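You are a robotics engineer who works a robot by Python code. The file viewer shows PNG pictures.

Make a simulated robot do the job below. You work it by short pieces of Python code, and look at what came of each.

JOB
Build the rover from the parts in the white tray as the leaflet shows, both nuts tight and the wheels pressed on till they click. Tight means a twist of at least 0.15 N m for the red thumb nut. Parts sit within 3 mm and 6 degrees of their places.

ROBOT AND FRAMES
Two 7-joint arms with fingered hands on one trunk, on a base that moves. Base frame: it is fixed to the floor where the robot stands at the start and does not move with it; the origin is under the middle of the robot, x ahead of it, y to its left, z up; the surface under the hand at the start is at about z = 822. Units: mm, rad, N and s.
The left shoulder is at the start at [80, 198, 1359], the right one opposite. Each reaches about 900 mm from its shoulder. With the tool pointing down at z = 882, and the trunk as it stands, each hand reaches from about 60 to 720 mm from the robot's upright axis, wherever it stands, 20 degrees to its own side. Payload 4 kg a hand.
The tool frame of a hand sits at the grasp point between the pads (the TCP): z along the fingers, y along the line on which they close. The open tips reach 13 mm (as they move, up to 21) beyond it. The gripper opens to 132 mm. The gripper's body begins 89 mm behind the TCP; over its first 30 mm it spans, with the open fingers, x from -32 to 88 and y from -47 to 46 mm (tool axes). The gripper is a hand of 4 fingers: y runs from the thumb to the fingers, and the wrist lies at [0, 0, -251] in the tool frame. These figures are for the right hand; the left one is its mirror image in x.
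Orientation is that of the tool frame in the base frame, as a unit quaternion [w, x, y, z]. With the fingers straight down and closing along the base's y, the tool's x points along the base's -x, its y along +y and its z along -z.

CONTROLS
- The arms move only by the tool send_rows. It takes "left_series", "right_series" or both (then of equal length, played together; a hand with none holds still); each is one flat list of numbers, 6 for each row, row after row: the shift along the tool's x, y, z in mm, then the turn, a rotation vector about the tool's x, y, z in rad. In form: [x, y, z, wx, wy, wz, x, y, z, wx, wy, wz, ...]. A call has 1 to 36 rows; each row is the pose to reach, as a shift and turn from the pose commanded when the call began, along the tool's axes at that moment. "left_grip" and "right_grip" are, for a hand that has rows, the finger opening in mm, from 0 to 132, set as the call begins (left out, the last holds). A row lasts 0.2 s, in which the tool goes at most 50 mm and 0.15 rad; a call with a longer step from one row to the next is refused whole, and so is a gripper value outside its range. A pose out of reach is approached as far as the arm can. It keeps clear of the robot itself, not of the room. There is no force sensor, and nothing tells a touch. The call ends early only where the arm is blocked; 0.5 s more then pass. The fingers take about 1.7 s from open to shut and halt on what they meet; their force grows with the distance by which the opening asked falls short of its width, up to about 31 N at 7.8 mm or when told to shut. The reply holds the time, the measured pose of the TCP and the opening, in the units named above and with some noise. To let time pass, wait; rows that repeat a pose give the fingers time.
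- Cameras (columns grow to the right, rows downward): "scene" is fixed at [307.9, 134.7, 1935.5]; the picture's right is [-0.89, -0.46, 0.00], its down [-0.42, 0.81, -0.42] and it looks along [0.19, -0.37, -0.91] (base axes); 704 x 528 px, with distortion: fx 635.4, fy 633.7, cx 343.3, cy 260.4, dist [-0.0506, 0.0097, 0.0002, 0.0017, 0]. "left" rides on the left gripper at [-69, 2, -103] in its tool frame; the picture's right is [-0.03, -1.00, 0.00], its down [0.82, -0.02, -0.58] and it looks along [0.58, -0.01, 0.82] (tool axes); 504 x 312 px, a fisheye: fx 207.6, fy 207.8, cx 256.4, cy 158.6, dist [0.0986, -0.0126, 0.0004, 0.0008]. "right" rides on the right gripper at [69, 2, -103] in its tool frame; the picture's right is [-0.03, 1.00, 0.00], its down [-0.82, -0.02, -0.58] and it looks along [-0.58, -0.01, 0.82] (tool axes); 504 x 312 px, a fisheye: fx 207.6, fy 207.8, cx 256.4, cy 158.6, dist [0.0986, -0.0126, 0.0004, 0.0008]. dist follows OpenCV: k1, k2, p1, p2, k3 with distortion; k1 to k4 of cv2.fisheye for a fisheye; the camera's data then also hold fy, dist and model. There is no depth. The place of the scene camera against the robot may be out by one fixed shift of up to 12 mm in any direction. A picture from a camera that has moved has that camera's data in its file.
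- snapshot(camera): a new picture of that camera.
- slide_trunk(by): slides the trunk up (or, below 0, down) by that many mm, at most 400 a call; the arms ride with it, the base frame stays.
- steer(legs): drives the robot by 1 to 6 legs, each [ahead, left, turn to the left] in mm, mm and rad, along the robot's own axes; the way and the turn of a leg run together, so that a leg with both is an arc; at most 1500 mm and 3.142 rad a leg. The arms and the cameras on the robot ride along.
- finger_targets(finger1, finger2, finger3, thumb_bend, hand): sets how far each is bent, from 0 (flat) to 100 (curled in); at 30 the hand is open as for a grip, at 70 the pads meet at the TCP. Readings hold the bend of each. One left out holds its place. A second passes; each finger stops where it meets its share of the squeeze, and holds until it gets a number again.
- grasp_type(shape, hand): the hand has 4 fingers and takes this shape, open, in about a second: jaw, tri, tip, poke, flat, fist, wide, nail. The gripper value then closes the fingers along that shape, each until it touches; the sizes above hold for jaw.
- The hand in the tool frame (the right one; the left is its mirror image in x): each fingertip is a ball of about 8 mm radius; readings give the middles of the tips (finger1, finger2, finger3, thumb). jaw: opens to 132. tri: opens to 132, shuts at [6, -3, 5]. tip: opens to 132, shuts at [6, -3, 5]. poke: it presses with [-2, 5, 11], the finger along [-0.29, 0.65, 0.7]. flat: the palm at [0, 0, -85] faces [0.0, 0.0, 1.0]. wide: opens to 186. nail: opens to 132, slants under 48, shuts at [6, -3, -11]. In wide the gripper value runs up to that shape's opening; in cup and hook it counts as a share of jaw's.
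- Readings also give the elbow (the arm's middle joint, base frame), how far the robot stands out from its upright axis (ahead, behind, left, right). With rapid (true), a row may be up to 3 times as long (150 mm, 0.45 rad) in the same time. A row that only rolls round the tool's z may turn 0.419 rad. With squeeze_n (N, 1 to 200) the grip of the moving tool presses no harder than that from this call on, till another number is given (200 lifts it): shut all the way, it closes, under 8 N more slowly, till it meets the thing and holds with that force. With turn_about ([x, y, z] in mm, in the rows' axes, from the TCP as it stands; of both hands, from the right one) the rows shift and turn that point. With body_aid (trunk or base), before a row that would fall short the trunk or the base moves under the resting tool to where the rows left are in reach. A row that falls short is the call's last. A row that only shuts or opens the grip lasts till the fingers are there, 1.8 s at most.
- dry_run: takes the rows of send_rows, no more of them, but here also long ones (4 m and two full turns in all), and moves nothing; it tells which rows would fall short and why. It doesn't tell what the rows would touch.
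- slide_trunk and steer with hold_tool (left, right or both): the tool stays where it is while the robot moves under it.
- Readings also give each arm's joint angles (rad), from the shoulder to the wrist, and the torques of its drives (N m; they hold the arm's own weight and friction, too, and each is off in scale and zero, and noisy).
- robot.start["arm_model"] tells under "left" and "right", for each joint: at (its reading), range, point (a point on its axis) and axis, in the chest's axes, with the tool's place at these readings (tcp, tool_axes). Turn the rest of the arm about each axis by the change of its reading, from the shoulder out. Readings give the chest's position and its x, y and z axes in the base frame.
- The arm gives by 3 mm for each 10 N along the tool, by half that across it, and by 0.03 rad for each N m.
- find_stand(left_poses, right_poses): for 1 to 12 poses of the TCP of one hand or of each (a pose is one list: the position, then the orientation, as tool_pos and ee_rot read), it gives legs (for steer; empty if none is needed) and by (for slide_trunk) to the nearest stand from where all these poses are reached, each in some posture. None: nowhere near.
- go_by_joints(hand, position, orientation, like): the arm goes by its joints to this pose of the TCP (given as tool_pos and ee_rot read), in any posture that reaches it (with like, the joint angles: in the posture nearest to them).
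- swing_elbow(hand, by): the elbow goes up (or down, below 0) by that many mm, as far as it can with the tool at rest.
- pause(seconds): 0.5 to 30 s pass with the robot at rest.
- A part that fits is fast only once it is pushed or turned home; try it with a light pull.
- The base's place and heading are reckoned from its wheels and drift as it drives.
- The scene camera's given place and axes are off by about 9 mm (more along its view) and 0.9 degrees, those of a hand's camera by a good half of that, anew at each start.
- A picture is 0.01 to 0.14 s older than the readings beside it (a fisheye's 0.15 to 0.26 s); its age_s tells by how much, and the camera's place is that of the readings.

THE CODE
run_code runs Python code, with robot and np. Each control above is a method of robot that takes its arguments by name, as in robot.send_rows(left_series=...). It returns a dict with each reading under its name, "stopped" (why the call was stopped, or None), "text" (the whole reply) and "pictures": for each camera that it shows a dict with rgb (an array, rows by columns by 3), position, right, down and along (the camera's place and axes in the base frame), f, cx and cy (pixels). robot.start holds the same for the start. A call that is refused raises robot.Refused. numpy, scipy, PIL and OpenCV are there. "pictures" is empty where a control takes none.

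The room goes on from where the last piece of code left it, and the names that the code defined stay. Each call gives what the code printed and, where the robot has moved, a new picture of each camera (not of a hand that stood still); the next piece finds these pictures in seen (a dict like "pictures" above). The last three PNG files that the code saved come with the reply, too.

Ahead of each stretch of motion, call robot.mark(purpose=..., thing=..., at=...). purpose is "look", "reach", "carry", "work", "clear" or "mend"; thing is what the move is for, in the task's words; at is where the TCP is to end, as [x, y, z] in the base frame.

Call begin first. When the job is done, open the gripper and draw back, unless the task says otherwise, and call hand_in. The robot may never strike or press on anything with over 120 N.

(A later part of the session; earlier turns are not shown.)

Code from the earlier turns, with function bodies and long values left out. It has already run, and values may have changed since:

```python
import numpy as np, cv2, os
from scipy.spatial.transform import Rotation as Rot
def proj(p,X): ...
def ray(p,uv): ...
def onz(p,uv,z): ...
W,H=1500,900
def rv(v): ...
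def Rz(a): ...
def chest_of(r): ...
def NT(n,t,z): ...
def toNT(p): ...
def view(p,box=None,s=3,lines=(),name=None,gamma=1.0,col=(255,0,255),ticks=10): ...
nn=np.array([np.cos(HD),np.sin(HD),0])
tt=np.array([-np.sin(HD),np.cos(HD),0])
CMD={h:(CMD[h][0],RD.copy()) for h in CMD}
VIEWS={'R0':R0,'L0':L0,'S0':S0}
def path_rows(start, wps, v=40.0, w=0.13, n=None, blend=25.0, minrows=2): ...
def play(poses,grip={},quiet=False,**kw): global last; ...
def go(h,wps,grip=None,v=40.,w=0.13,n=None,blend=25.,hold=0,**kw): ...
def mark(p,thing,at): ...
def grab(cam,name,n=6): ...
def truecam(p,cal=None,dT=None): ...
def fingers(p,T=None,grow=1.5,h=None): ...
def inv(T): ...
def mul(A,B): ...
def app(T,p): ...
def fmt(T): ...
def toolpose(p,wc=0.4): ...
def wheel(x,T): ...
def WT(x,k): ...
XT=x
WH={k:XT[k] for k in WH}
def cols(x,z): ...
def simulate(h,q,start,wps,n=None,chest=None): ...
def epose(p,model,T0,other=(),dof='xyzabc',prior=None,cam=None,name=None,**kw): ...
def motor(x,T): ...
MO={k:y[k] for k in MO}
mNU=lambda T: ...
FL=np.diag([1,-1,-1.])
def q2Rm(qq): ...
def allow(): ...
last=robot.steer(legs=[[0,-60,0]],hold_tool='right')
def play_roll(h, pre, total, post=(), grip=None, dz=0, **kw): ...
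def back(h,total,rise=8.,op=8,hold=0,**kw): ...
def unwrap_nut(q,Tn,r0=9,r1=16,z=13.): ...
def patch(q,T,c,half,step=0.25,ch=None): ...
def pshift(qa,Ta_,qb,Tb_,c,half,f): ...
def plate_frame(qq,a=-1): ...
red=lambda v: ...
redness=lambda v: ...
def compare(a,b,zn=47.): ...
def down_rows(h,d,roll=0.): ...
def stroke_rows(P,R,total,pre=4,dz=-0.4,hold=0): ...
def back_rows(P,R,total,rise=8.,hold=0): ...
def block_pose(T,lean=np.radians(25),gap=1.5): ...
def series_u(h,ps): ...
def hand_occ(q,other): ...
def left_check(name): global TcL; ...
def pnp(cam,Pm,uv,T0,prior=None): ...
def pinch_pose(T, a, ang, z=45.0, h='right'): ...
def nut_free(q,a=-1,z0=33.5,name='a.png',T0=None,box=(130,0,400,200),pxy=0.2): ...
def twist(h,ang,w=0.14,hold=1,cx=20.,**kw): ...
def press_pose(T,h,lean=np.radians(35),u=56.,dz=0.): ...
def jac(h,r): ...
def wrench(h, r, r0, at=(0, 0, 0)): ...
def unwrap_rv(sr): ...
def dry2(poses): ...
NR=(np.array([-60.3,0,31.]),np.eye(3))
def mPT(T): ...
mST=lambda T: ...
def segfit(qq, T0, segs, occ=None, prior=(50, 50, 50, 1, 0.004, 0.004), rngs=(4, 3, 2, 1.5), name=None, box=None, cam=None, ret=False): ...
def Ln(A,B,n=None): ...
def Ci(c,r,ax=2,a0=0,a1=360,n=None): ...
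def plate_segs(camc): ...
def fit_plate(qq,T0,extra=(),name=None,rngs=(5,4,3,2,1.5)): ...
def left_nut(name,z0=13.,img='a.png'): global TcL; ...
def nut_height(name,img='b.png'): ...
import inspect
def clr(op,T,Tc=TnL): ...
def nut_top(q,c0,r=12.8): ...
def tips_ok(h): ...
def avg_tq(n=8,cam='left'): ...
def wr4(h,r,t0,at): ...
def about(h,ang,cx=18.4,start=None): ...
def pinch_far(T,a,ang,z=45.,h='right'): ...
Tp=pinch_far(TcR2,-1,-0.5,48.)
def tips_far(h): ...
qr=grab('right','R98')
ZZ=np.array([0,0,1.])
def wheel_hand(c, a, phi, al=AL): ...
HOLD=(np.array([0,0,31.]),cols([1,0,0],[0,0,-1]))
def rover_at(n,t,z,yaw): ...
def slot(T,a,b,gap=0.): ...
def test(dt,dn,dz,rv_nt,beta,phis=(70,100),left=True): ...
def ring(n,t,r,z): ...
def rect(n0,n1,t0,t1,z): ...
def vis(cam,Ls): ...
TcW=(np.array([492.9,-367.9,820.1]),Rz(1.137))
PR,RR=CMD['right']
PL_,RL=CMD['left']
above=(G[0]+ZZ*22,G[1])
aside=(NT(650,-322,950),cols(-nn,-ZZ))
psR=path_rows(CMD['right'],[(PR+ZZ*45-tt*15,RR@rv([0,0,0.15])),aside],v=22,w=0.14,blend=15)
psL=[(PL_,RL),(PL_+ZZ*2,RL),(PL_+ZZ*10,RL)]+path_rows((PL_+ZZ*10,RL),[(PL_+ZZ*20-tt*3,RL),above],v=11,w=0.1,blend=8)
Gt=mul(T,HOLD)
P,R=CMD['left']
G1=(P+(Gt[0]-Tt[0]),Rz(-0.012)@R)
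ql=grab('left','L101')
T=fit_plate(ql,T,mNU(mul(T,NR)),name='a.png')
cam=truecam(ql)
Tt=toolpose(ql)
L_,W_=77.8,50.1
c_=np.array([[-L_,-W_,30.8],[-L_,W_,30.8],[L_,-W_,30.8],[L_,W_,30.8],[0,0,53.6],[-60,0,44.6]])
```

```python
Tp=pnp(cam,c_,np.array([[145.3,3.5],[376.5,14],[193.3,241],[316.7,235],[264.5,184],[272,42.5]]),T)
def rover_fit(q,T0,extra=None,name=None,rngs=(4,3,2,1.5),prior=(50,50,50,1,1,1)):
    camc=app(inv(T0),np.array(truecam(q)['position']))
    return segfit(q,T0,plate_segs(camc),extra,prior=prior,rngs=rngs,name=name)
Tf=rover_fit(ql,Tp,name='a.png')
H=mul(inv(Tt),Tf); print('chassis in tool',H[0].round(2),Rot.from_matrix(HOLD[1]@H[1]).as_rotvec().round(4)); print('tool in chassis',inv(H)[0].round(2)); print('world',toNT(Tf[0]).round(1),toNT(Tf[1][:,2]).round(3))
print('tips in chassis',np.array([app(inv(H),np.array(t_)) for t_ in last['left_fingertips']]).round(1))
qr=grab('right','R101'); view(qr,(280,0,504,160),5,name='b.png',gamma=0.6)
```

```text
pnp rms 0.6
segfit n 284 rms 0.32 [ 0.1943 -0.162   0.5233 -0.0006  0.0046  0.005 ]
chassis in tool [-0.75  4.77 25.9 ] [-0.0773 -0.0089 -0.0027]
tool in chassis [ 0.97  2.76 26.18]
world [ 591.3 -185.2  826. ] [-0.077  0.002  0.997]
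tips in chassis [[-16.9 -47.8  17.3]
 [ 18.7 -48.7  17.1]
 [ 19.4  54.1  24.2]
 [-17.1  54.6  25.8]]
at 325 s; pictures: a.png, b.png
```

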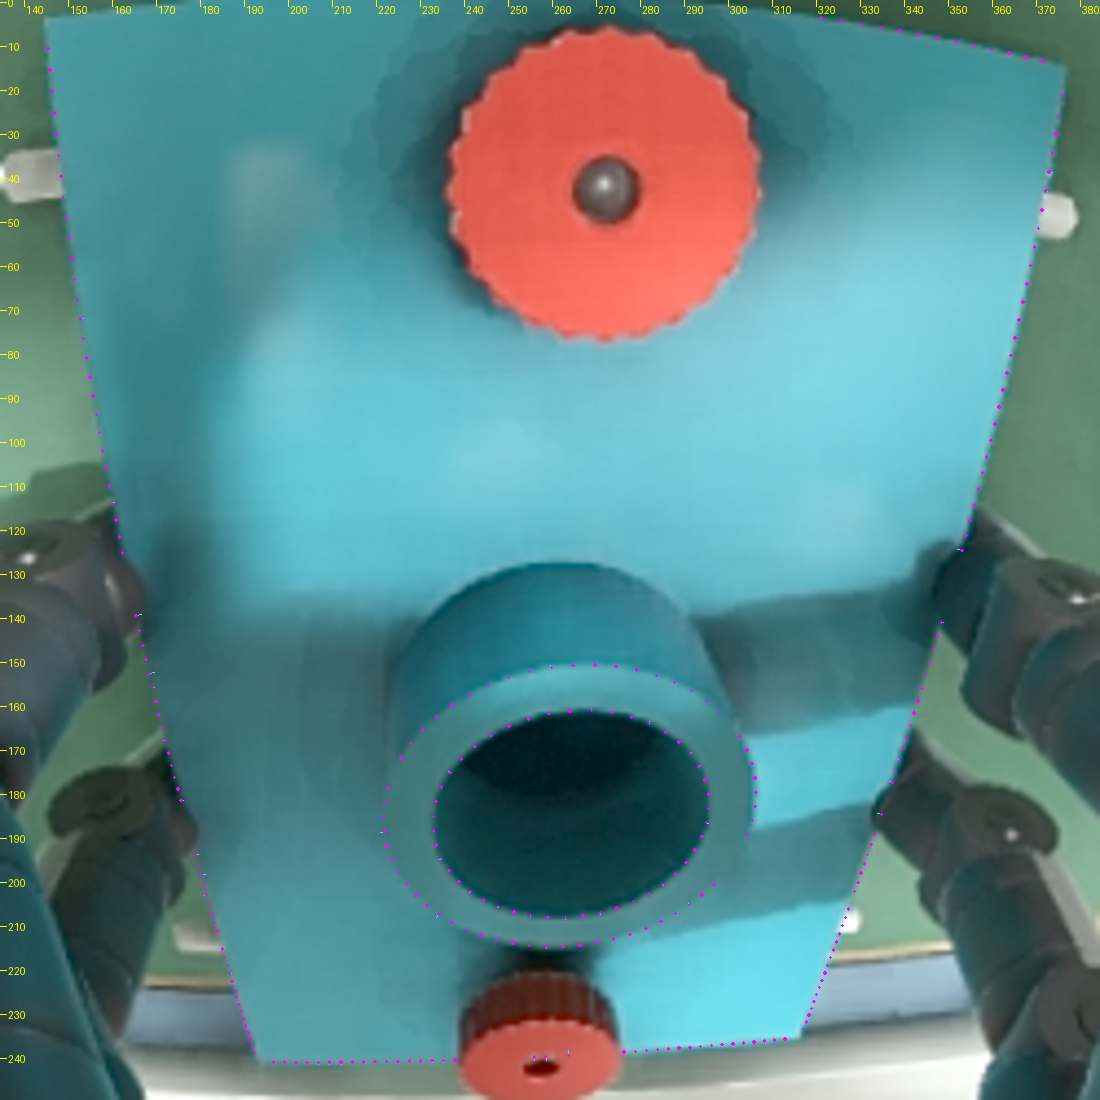

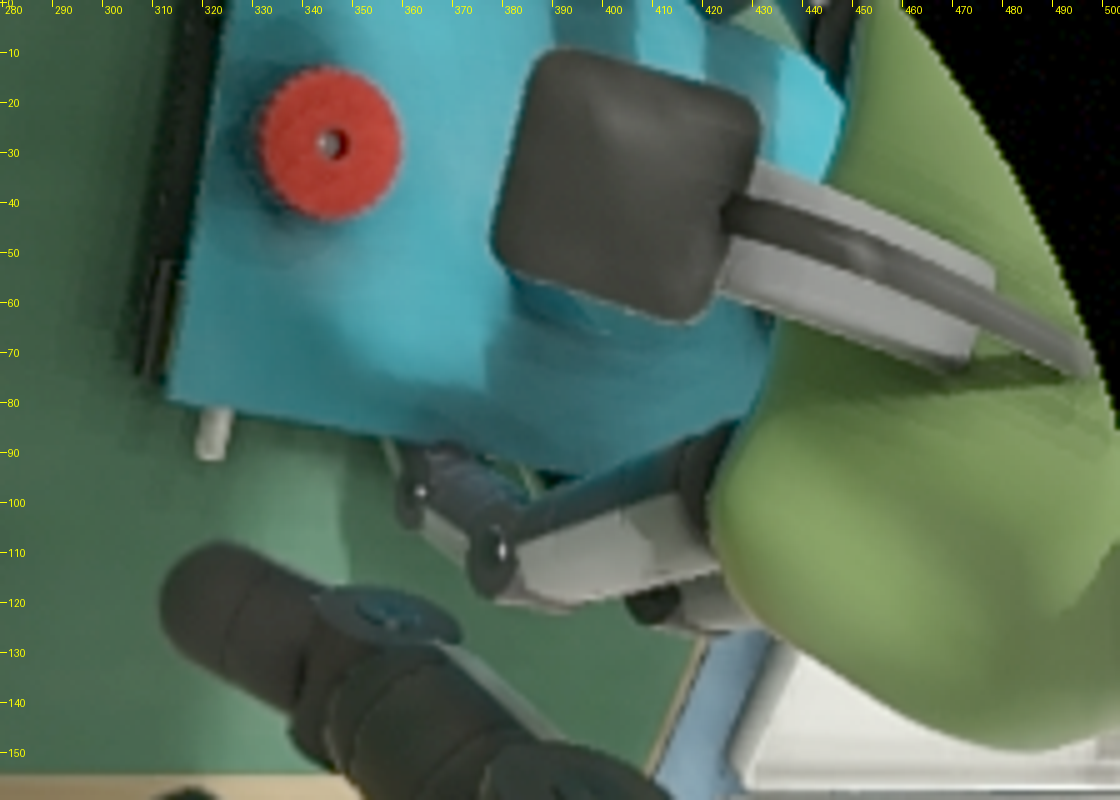

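```python
o=Tt[1].T@(np.array(cam['position'])-Tt[0])
def onx(uv,x):
    d=(ray(cam,uv)@Tt[1])[0]; p=o+d*(x-o[0])/d[0]; return p
for nm,uv,x in(('f1 hub',(141.5,126),-27.5),('th hub',(380,134.5),-27.5),('f2 hub',(157.5,182),8.5),('f3 hub',(363.5,188),8.5)):
    p=onx(uv,x); print(nm,p.round(1),'chassis',app(inv(H),p).round(1))
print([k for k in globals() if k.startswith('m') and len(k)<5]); 
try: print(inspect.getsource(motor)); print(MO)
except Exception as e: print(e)
print(last['left_bend'],last['left_opening'])
view(ql,(90,90,220,230),8,name='a.png',gamma=0.55); view(ql,(300,90,430,230),8,name='b.png',gamma=0.55)
```

```text
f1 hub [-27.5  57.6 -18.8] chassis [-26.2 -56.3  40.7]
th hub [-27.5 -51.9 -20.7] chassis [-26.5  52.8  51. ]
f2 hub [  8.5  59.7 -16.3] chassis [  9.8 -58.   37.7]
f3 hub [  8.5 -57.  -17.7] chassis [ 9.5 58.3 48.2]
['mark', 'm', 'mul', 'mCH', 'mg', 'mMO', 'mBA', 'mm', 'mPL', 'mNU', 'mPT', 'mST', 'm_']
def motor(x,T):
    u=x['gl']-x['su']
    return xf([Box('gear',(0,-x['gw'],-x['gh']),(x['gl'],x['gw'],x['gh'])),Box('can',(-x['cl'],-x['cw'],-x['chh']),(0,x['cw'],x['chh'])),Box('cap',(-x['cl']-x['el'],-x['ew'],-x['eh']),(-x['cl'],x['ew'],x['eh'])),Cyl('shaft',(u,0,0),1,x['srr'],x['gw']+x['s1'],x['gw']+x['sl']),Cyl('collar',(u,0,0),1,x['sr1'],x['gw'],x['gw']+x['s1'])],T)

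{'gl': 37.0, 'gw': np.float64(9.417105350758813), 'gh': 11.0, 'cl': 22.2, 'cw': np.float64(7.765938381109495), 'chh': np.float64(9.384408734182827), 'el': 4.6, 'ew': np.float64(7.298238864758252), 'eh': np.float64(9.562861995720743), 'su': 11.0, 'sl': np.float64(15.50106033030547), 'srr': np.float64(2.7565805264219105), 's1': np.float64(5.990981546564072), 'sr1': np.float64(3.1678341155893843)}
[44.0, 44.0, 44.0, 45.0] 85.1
at 325 s; pictures: a.png, b.png
```

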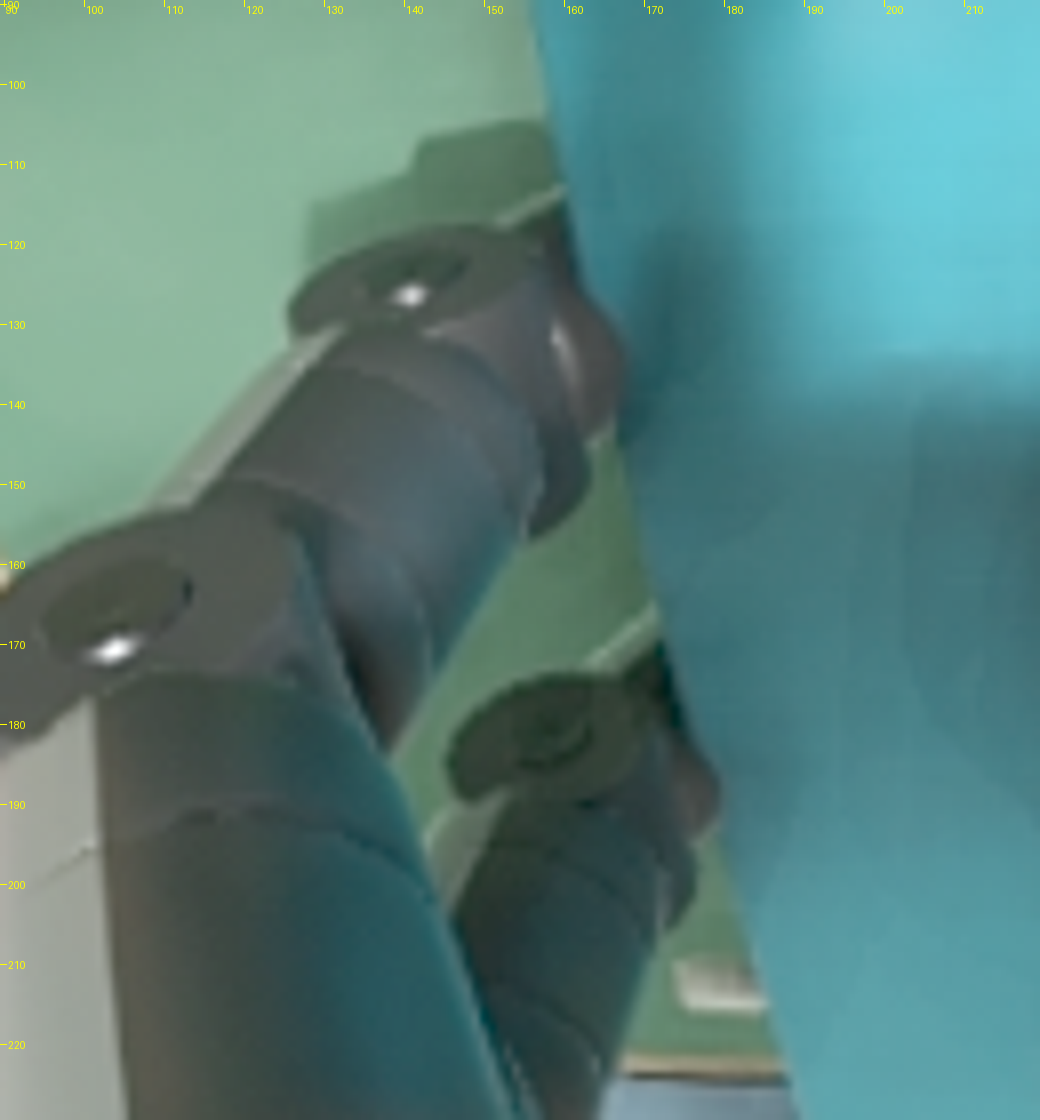

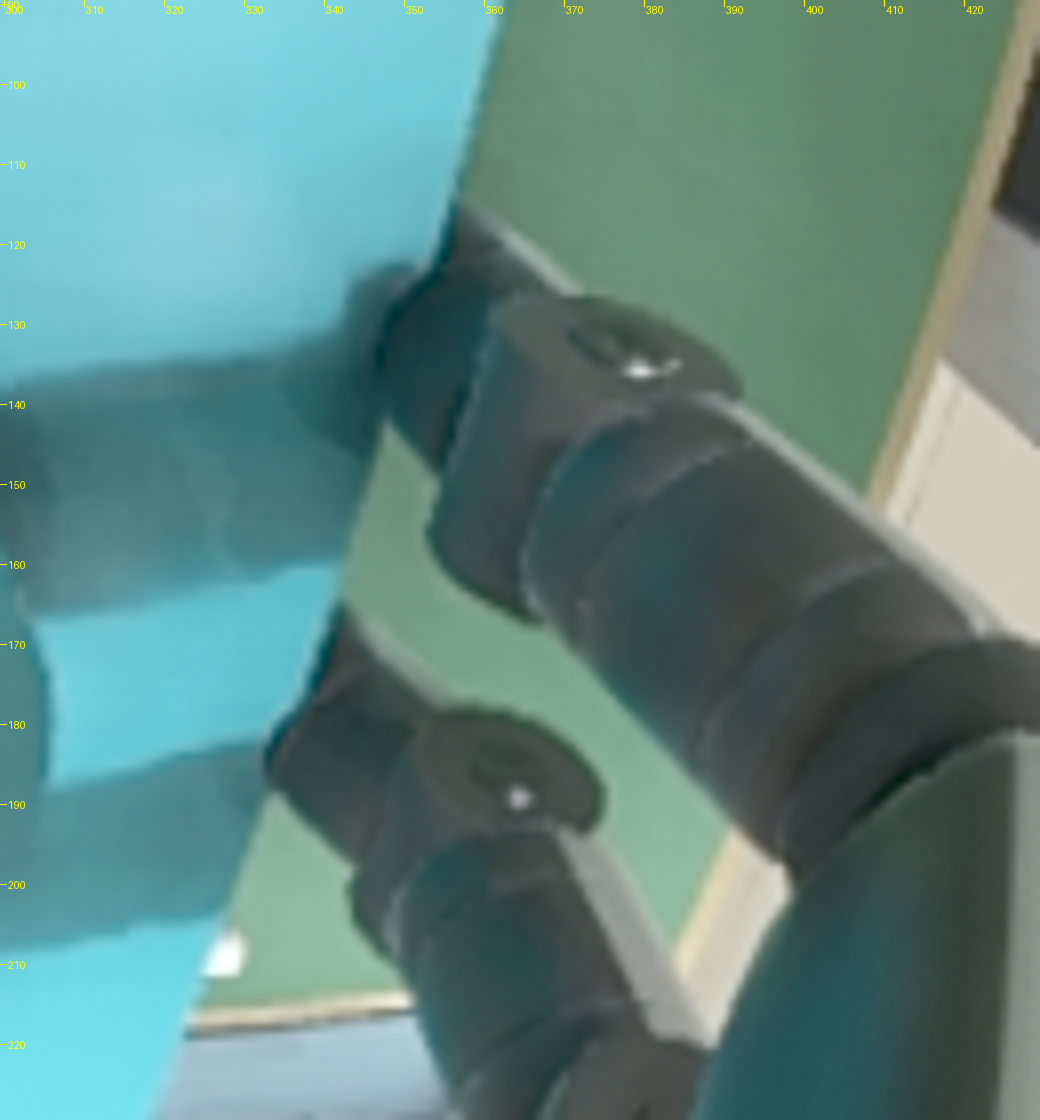

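```python
def in_hand(name,H0,img=None,h='left',**kw):
    q=grab(h,name); Tt=toolpose(q); Tf=rover_fit(q,mul(Tt,H0),name=img,**kw); H=mul(inv(Tt),Tf)
    print('tool in chassis',inv(H)[0].round(2),'tilt',Rot.from_matrix(HOLD[1]@H[1]).as_rotvec().round(4),'world',toNT(Tf[0]).round(1),toNT(Tf[1][:,2]).round(3))
    print('tips in chassis',np.array([app(inv(H),np.array(t_)) for t_ in last['left_fingertips']]).round(1).tolist()); return H
r0=last; P,R=CMD['left']; G2=(P+[0,0,-8.]-nn*-1.5,R); mark('mend','rover',G2[0])
go('left',G2,n=4,hold=3)
print(wrench('left',last,r0))
ql=grab('left','L102'); view(ql,(100,0,420,260),4,name='b.png',gamma=0.6)
H2=in_hand('L102',(H[0]+[0,-2,-1],H[1]@rv([0.05,0,0])),img='a.png',rngs=(7,6,5,4,3,2,1.5))
```

```text
left NT [ 587.7 -184.1  843.7] err [-1.   1.  -0.6] rot [-0.002  0.011 -0.001] open 83.4 q [-0.71 -0.22  1.25  0.58  0.66 -1.98  1.25]
t 327.2 stopped None chest z 1336.3
[ 1.3 -0.7 -7.3]
segfit n 277 rms 0.29 [-0.0632 -1.173   1.3932 -0.0013 -0.007   0.0052]
tool in chassis [ 0.9   3.1  23.59] tilt [-0.0342 -0.0037 -0.0038] world [ 591.1 -185.3  820. ] [-0.025  0.006  1.   ]
tips in chassis [[-17.0, -49.1, 16.9], [18.7, -48.6, 16.9], [18.2, 51.2, 20.0], [-17.5, 54.6, 20.2]]
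at 327 s; pictures: scene, left, b.png, a.png
```

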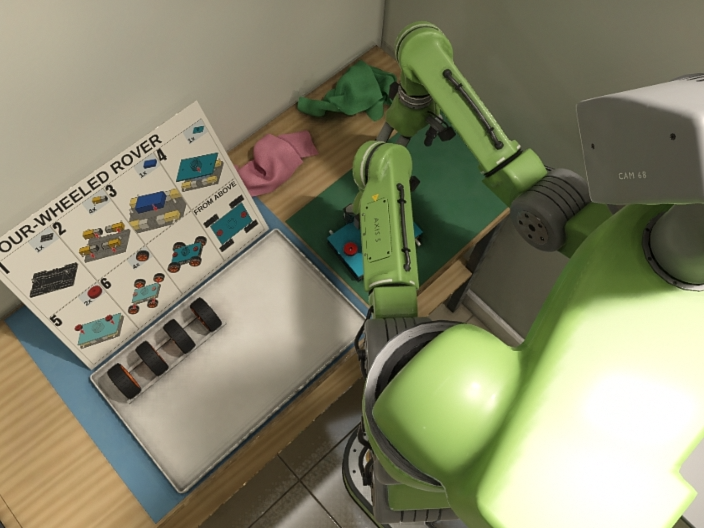

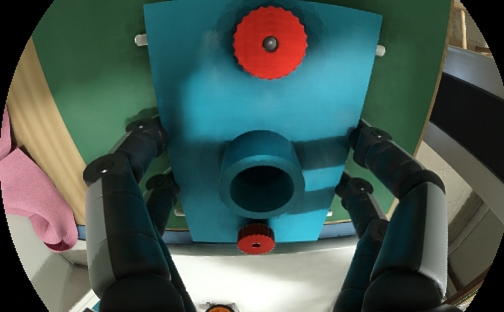

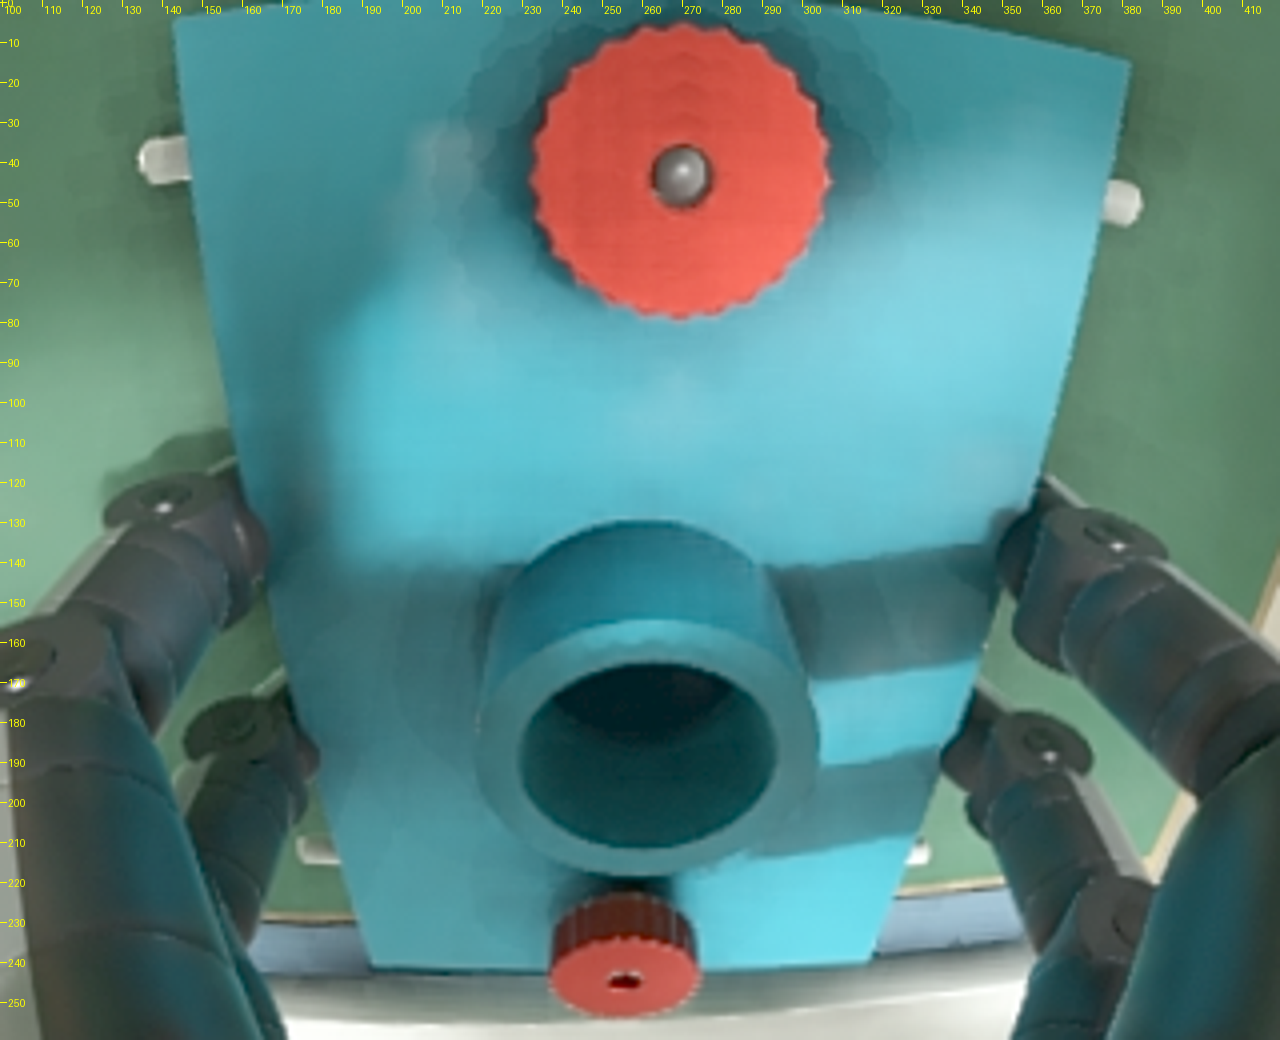

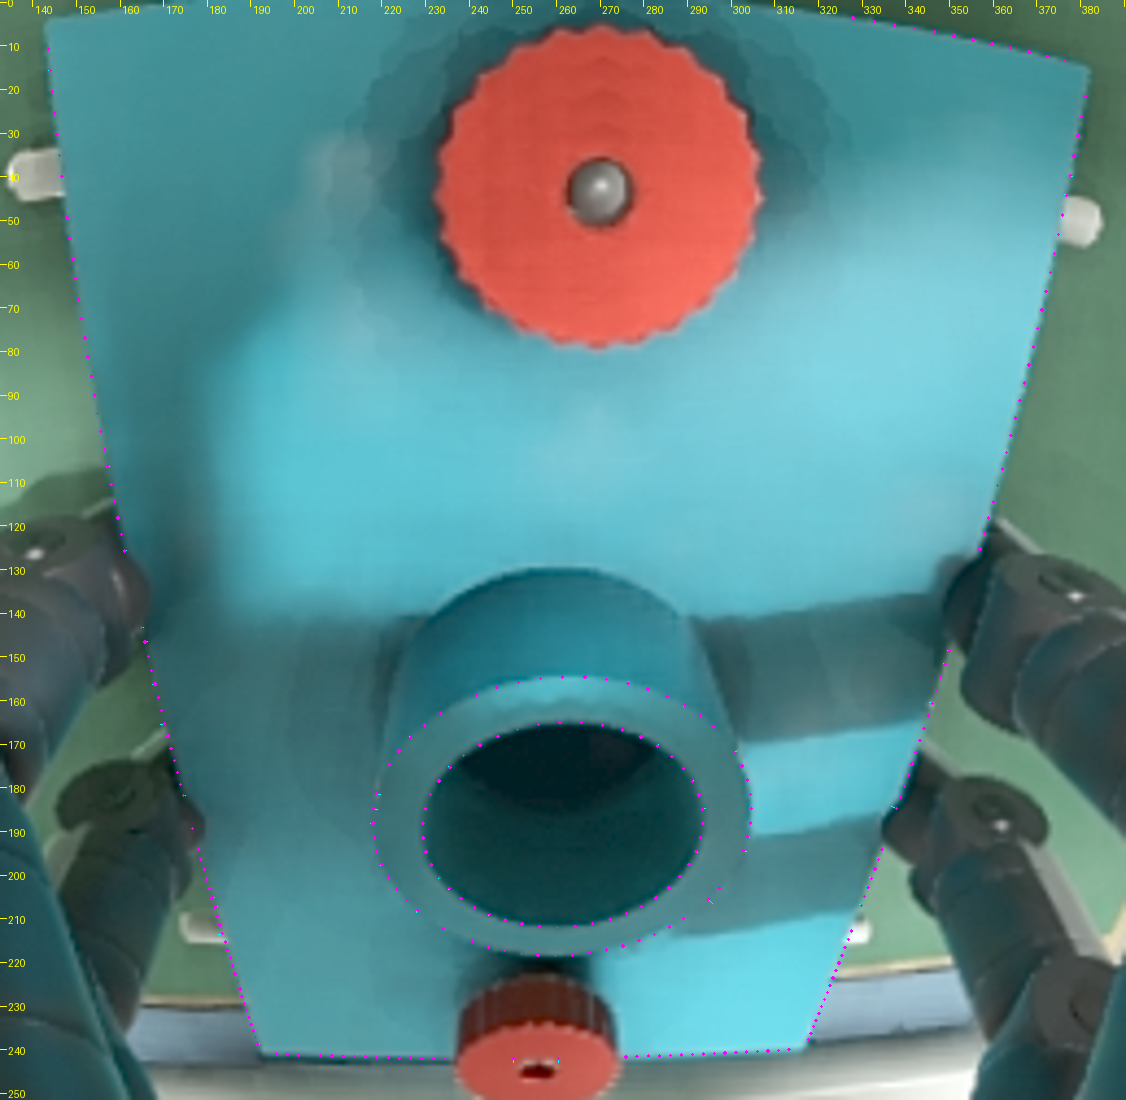

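```python
Hc=H2
TBc=rover_at(590,110,920,np.pi)
def left_for(T,H=None): return mul(T,inv(H if H is not None else Hc))
P,R=CMD['left']; endL=left_for(TBc)
wL=[(P+ZZ*45,R),(P+ZZ*95+tt*90,Rz(0.45)@R),endL]
tilt=np.radians(30); endR=(NT(660,-255,940),cols(tt*np.cos(tilt)+ZZ*np.sin(tilt),tt*np.sin(tilt)-ZZ*np.cos(tilt)))
wR=[(NT(655,-300,948),cols(tt,-ZZ)@rv([0,0,-0.35])),endR]
psL=path_rows(CMD['left'],wL,v=25,w=0.10,blend=30); psR=[CMD['right']]*3+path_rows(CMD['right'],wR,n=len(psL)-3,blend=30)
print(len(psL),len(psR))
for h,w_ in(('left',wL),('right',wR)):
    qs,e,m_=simulate(h,last[h+'_joint angles'],CMD[h],w_,chest=chest_of(last)); print(h,qs[-1].round(2),round(e,1),m_.round(2))
r=dry2({'left':psL,'right':psR})
if 'every row' in r['text']:
    mark('carry','rover',endL[0])
    play({'left':psL+[psL[-1]],'right':psR})
    H3=in_hand('L103',Hc,img='a.png',rngs=(6,5,4,3,2,1.5)); print(allow(),last['stands out'])
```

```text
21 21
left [ 0.05 -0.73  1.52  1.15  1.03 -2.52  2.54] 0.0 [1.16 0.41 0.09 0.54 1.83 0.35 0.46]
right [ 0.2  -0.36  1.47  0.64  1.39 -2.32  0.77] 0.0 [1.66 0.72 0.13 0.6  1.48 0.35 2.24]
every row is in reach
left NT [587.6 108.1 943.4] err [-1.4  1.2 -0.2] rot [ 0. -0. -0.] open 83.0 q [ 0.05 -0.85  1.68  1.04  0.93 -2.38  2.44]
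right NT [ 661.8 -255.5  940.5] err [ 1.8 -0.5  0.5] rot [-0.004 -0.003  0.002] open 63.0 q [ 0.2  -0.42  1.63  0.47  1.31 -2.22  0.66]
t 332.8 stopped None chest z 1336.0
segfit n 280 rms 0.29 [ 0.4034  0.1024  0.4723  0.0007  0.0094 -0.0158]
tool in chassis [ 0.87  3.22 23.08] tilt [-0.0248 -0.0195 -0.0028] world [588.5 110.3 920.2] [0.015 0.01  1.   ]
tips in chassis [[-17.2, -49.0, 17.1], [18.5, -48.6, 16.5], [18.3, 51.0, 19.7], [-17.6, 54.7, 19.5]]
[('left', [5.76, -0.524]), ('right', [2.269, -4.363])] [553.0, 275.0, 280.0, 343.0]
at 333 s; pictures: scene, right, left, a.png
```

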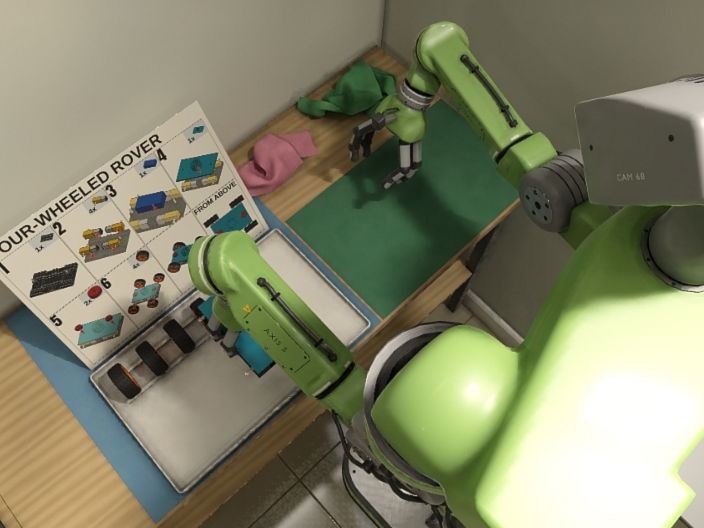

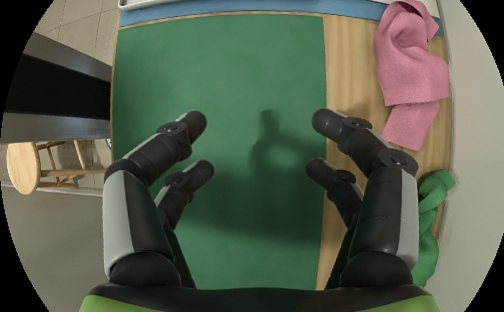

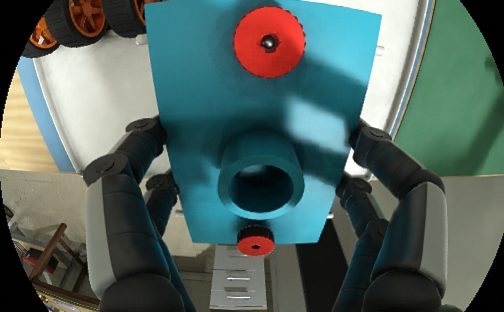

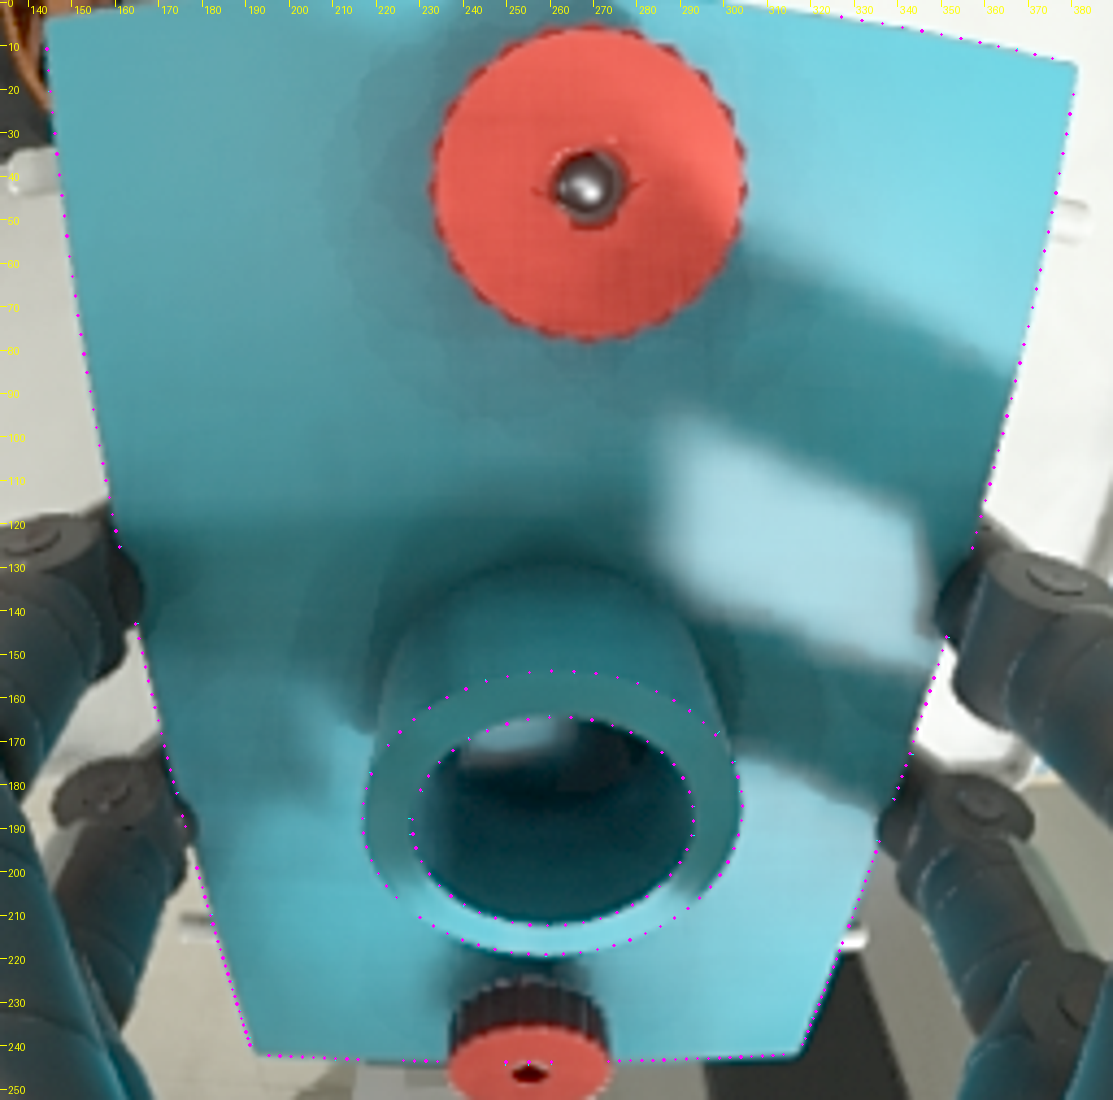

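```python
mark('carry','rover',CMD['left'][0]+tt*350)
b0=last['robot x, y, heading']; old=dict(CMD); lo_={h:(np.array(last[h+'_tool_pos']),q2Rm(last[h+'_ee_rot'])) for h in('left','right')}
r=robot.steer(legs=[[-4,350,0]]); last=r; print(r['stopped'],r['robot x, y, heading'],r['time'])
b1=r['robot x, y, heading']; D=(np.array([b1[0],b1[1],0]),Rz(b1[2])); D0=(np.array([b0[0],b0[1],0]),Rz(b0[2])); M=mul(D,inv(D0))
for h in('left','right'):
    CMD[h]=mul(M,old[h]); print(h,toNT(CMD[h][0]).round(1),toNT(np.array(r[h+'_tool_pos'])).round(1),Rot.from_matrix(CMD[h][1].T@q2Rm(r[h+'_ee_rot'])).as_rotvec().round(4))
qr=grab('right','R104'); view(truecam(qr),None,2.6,name='a.png',gamma=0.7,ticks=20,lines=[np.array([app(WT(XT,k),p_) for p_ in Ci((0,0,-12.5),32)]) for k in('W4',)])
```

```text
None [245.6, 185.4, -0.338] 346.3
left [581.  461.5 943.6] [583.2 459.  942.8] [-0.0003  0.0002  0.0054]
right [654.5 100.1 940. ] [657.2  98.4 940.1] [-0.0036 -0.0042 -0.0014]
at 346 s; pictures: scene, right, left, a.png
```

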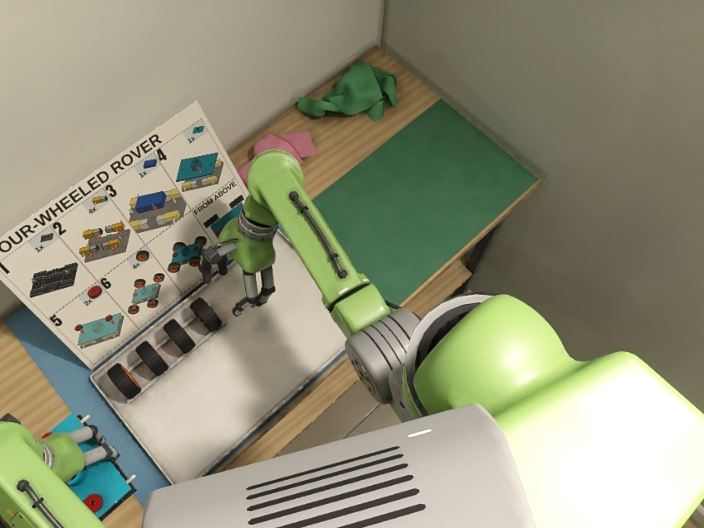

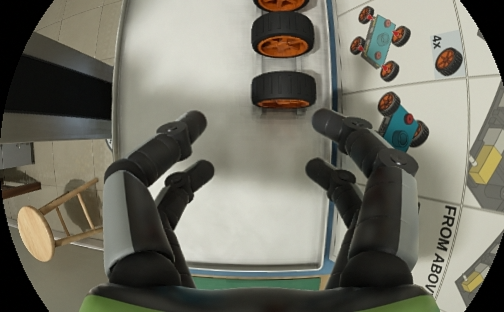

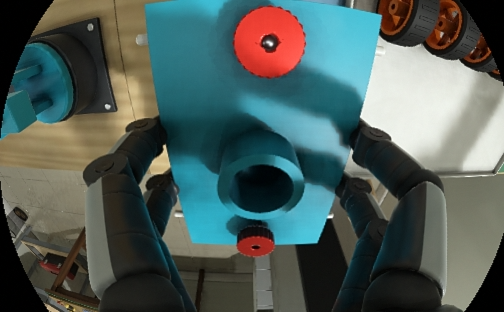

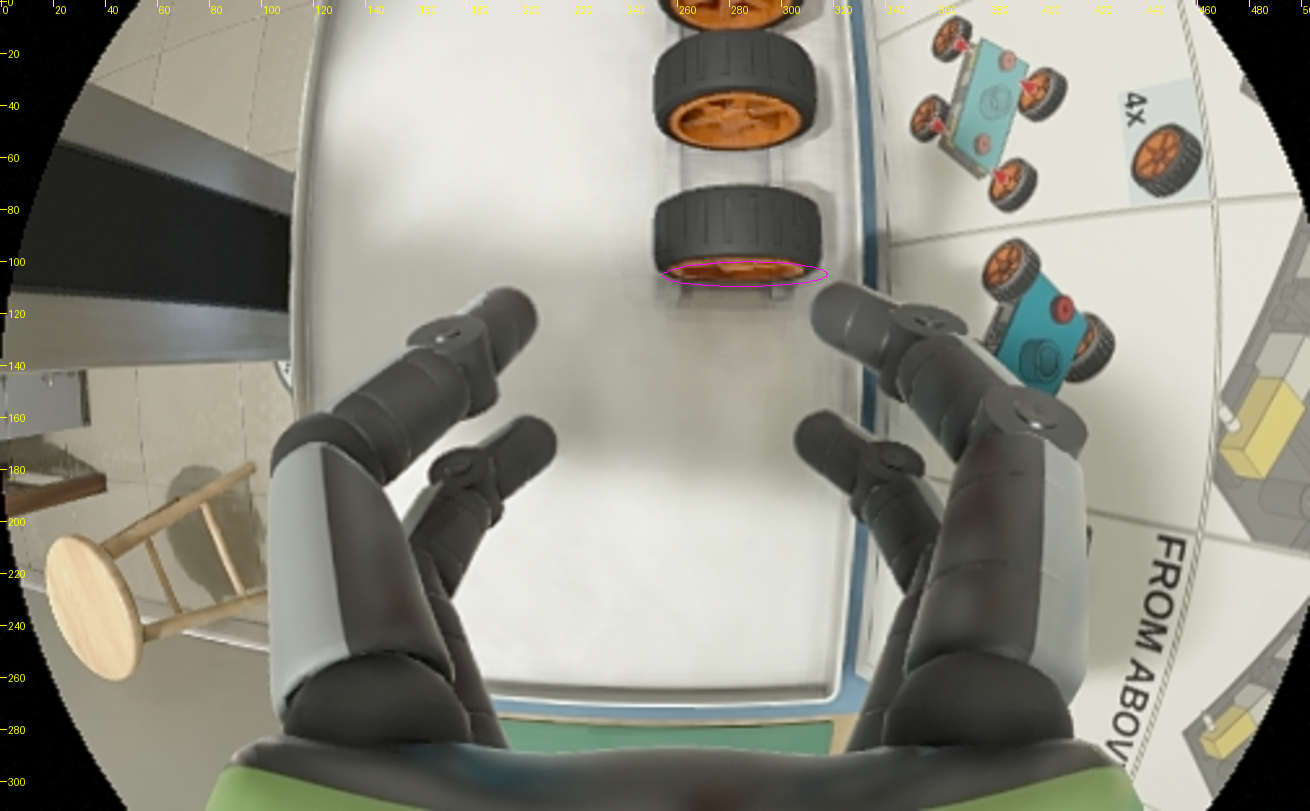

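```python
ql=grab('left','L104'); cam=truecam(ql); view(cam,(0,0,170,170),6,name='a.png',gamma=0.7)
for uv in[(98,18),(118,110),(45,37),(40,117)]: print(uv,toNT(np.ravel(onz(cam,uv,824))).round(0))
print('cam',toNT(np.array(cam['position'])))
for z in(850,880,920): print(z,[toNT(np.ravel(onz(cam,uv,z))).round(0)[:2] for uv in[(75,80),(35,110),(30,75)]])
mWH=lambda T:wheel(WH,T)
W4=epose(qr,mWH,(WT(XT,'W4')[0]-nn*2.5+tt*2,WT(XT,'W4')[1]),fingers(qr),dof='xyz',rngs=(5,4,3,2,1.5),name='b.png'); print(toNT(W4[0]).round(1))
print(WT(XT,'W4')[1].round(2))
```

```text
(98, 18) [673. 626. 824.]
(118, 110) [567. 625. 824.]
(45, 37) [668. 710. 824.]
(40, 117) [567. 768. 824.]
cam [ 649.44700502  469.07368808 1041.52410095]
850 [array([615., 652.]), array([587., 737.]), array([631., 723.])]
880 [array([620., 624.]), array([597., 695.]), array([633., 684.])]
920 [array([627., 585.]), array([610., 639.]), array([637., 630.])]
edge rms [(58, 0.28)] x=-8.503±3.3  y=0.3878±0.44  z=2.176±1.1
[682.5 156.6 847.8]
[[ 0.    0.94  0.34]
 [ 0.   -0.34  0.94]
 [ 1.    0.    0.  ]]
at 346 s; pictures: a.png, b.png
```

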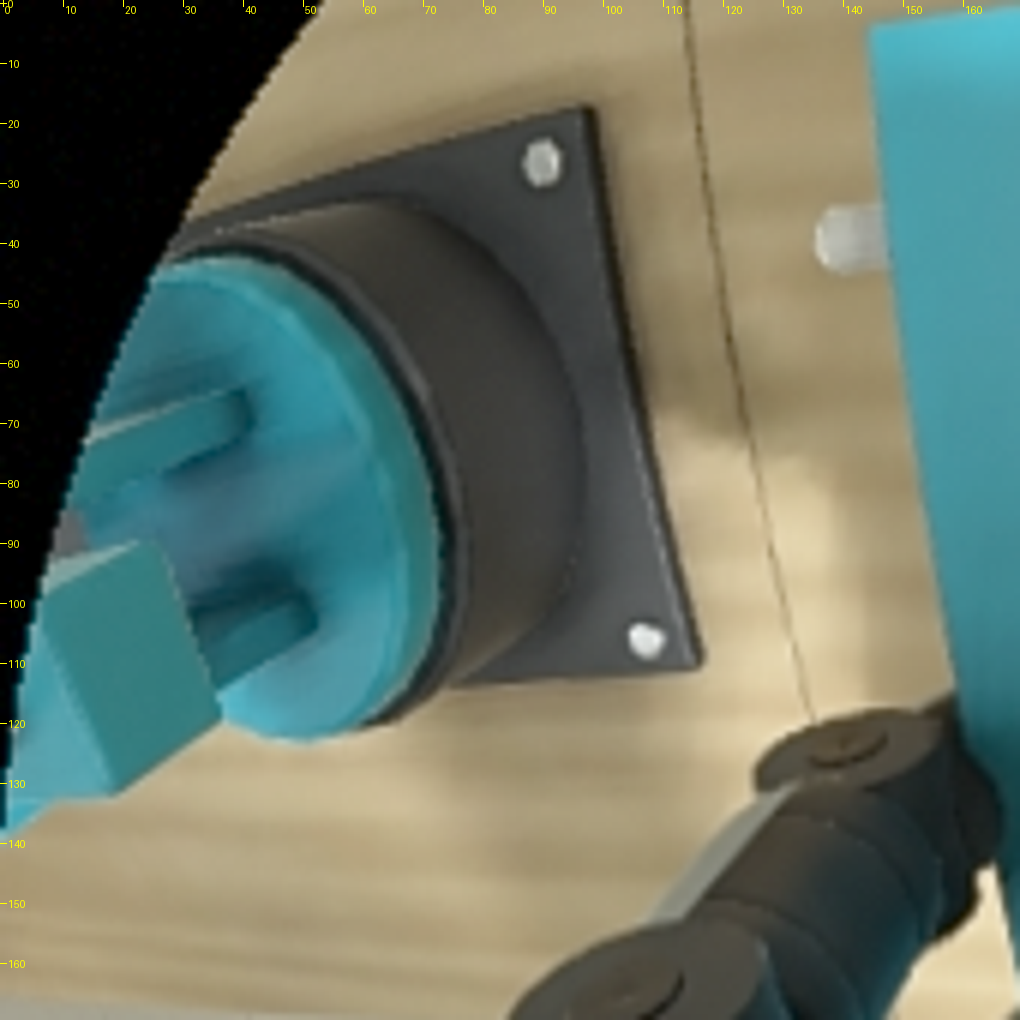

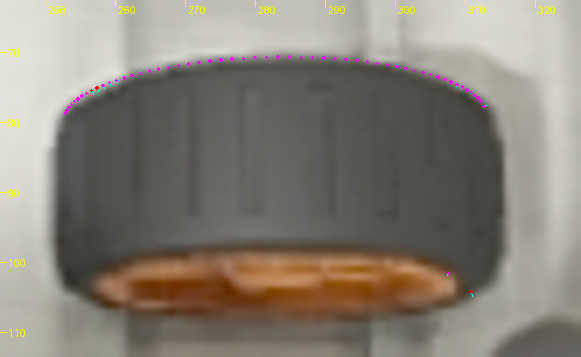

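```python
pk_=np.array([NT(620,680,z) for z in(824,900,1000)]); out=[]
for k,q in VIEWS.items():
    if q.get('cam') not in('left','right'): continue
    try:
        c=truecam(q); d=pk_-np.array(c['position']); cs=(d@np.array(c['along']))/np.linalg.norm(d,axis=1)
        if cs.min()<0.25: continue
        uv=proj(c,pk_); ins=((uv[:,0]>5)&(uv[:,0]<499)&(uv[:,1]>5)&(uv[:,1]<307))
        if ins.sum()>=2: out.append((round(np.linalg.norm(d[1])),k,int(ins.sum()),uv.round(0).tolist()))
    except Exception as e: pass
for o_ in sorted(out)[:25]: print(o_)
```

```text
(449, 'L49', 2, [[457.0, 188.0], [482.0, 218.0], [518.0, 268.0]])
(506, 'L67', 2, [[469.0, 193.0], [492.0, 221.0], [525.0, 265.0]])
(839, 'L88', 2, [[63.0, 284.0], [53.0, 306.0], [39.0, 336.0]])
(840, 'R31', 3, [[209.0, 52.0], [229.0, 51.0], [255.0, 49.0]])
(841, 'R30', 3, [[209.0, 52.0], [228.0, 51.0], [255.0, 49.0]])
(842, 'L92', 2, [[465.0, 276.0], [477.0, 297.0], [491.0, 327.0]])
(842, 'R18', 3, [[267.0, 89.0], [267.0, 70.0], [266.0, 44.0]])
(842, 'R19', 3, [[267.0, 89.0], [267.0, 70.0], [266.0, 44.0]])
(845, 'R17', 3, [[267.0, 88.0], [267.0, 70.0], [267.0, 43.0]])
(889, 'R29', 3, [[212.0, 49.0], [231.0, 48.0], [256.0, 47.0]])
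(901, 'R16', 3, [[266.0, 84.0], [266.0, 66.0], [265.0, 41.0]])
(1028, 'R80', 3, [[289.0, 207.0], [289.0, 223.0], [290.0, 244.0]])
(1029, 'R96', 3, [[274.0, 209.0], [275.0, 224.0], [276.0, 245.0]])
(1030, 'R73', 2, [[60.0, 284.0], [52.0, 301.0], [41.0, 326.0]])
(1030, 'R81', 3, [[276.0, 208.0], [276.0, 224.0], [277.0, 245.0]])
(1030, 'R82', 3, [[275.0, 209.0], [275.0, 224.0], [276.0, 245.0]])
(1030, 'R83', 3, [[275.0, 209.0], [276.0, 224.0], [276.0, 245.0]])
(1030, 'R84', 3, [[275.0, 209.0], [276.0, 224.0], [276.0, 245.0]])
(1030, 'R85', 3, [[275.0, 208.0], [276.0, 224.0], [276.0, 245.0]])
(1030, 'R86', 3, [[275.0, 209.0], [276.0, 224.0], [276.0, 245.0]])
(1030, 'R87', 3, [[275.0, 209.0], [276.0, 224.0], [276.0, 245.0]])
(1032, 'R75', 2, [[60.0, 285.0], [52.0, 302.0], [41.0, 327.0]])
(1042, 'R0', 2, [[481.0, 221.0], [493.0, 236.0], [507.0, 258.0]])
(1042, 'R0tip', 2, [[481.0, 222.0], [493.0, 237.0], [507.0, 258.0]])
at 346 s; pictures: none, as the robot has not moved
```

```python
Ls=[np.array([NT(620,680,z) for z in np.linspace(824,1100,12)]),(np.array([NT(590,590,z) for z in np.linspace(824,1100,12)]),(255,0,0))]
view(truecam(VIEWS['L49']),(400,130,504,312),6,lines=Ls,name='a.png',gamma=0.7)
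view(truecam(VIEWS['R18']),(220,10,330,120),9,lines=Ls,name='b.png',gamma=0.7)
view(truecam(VIEWS['R31']),(190,0,300,110),9,lines=Ls,name='c.png',gamma=0.7)
print(toNT(np.array(VIEWS['L49']['position'])),toNT(np.array(VIEWS['R18']['position'])))
```

```text
[ 533.9918453   263.36121422 1038.9       ] [ 589.0929019  -139.95160923 1066.5       ]
at 346 s; pictures: a.png, b.png, c.png
```

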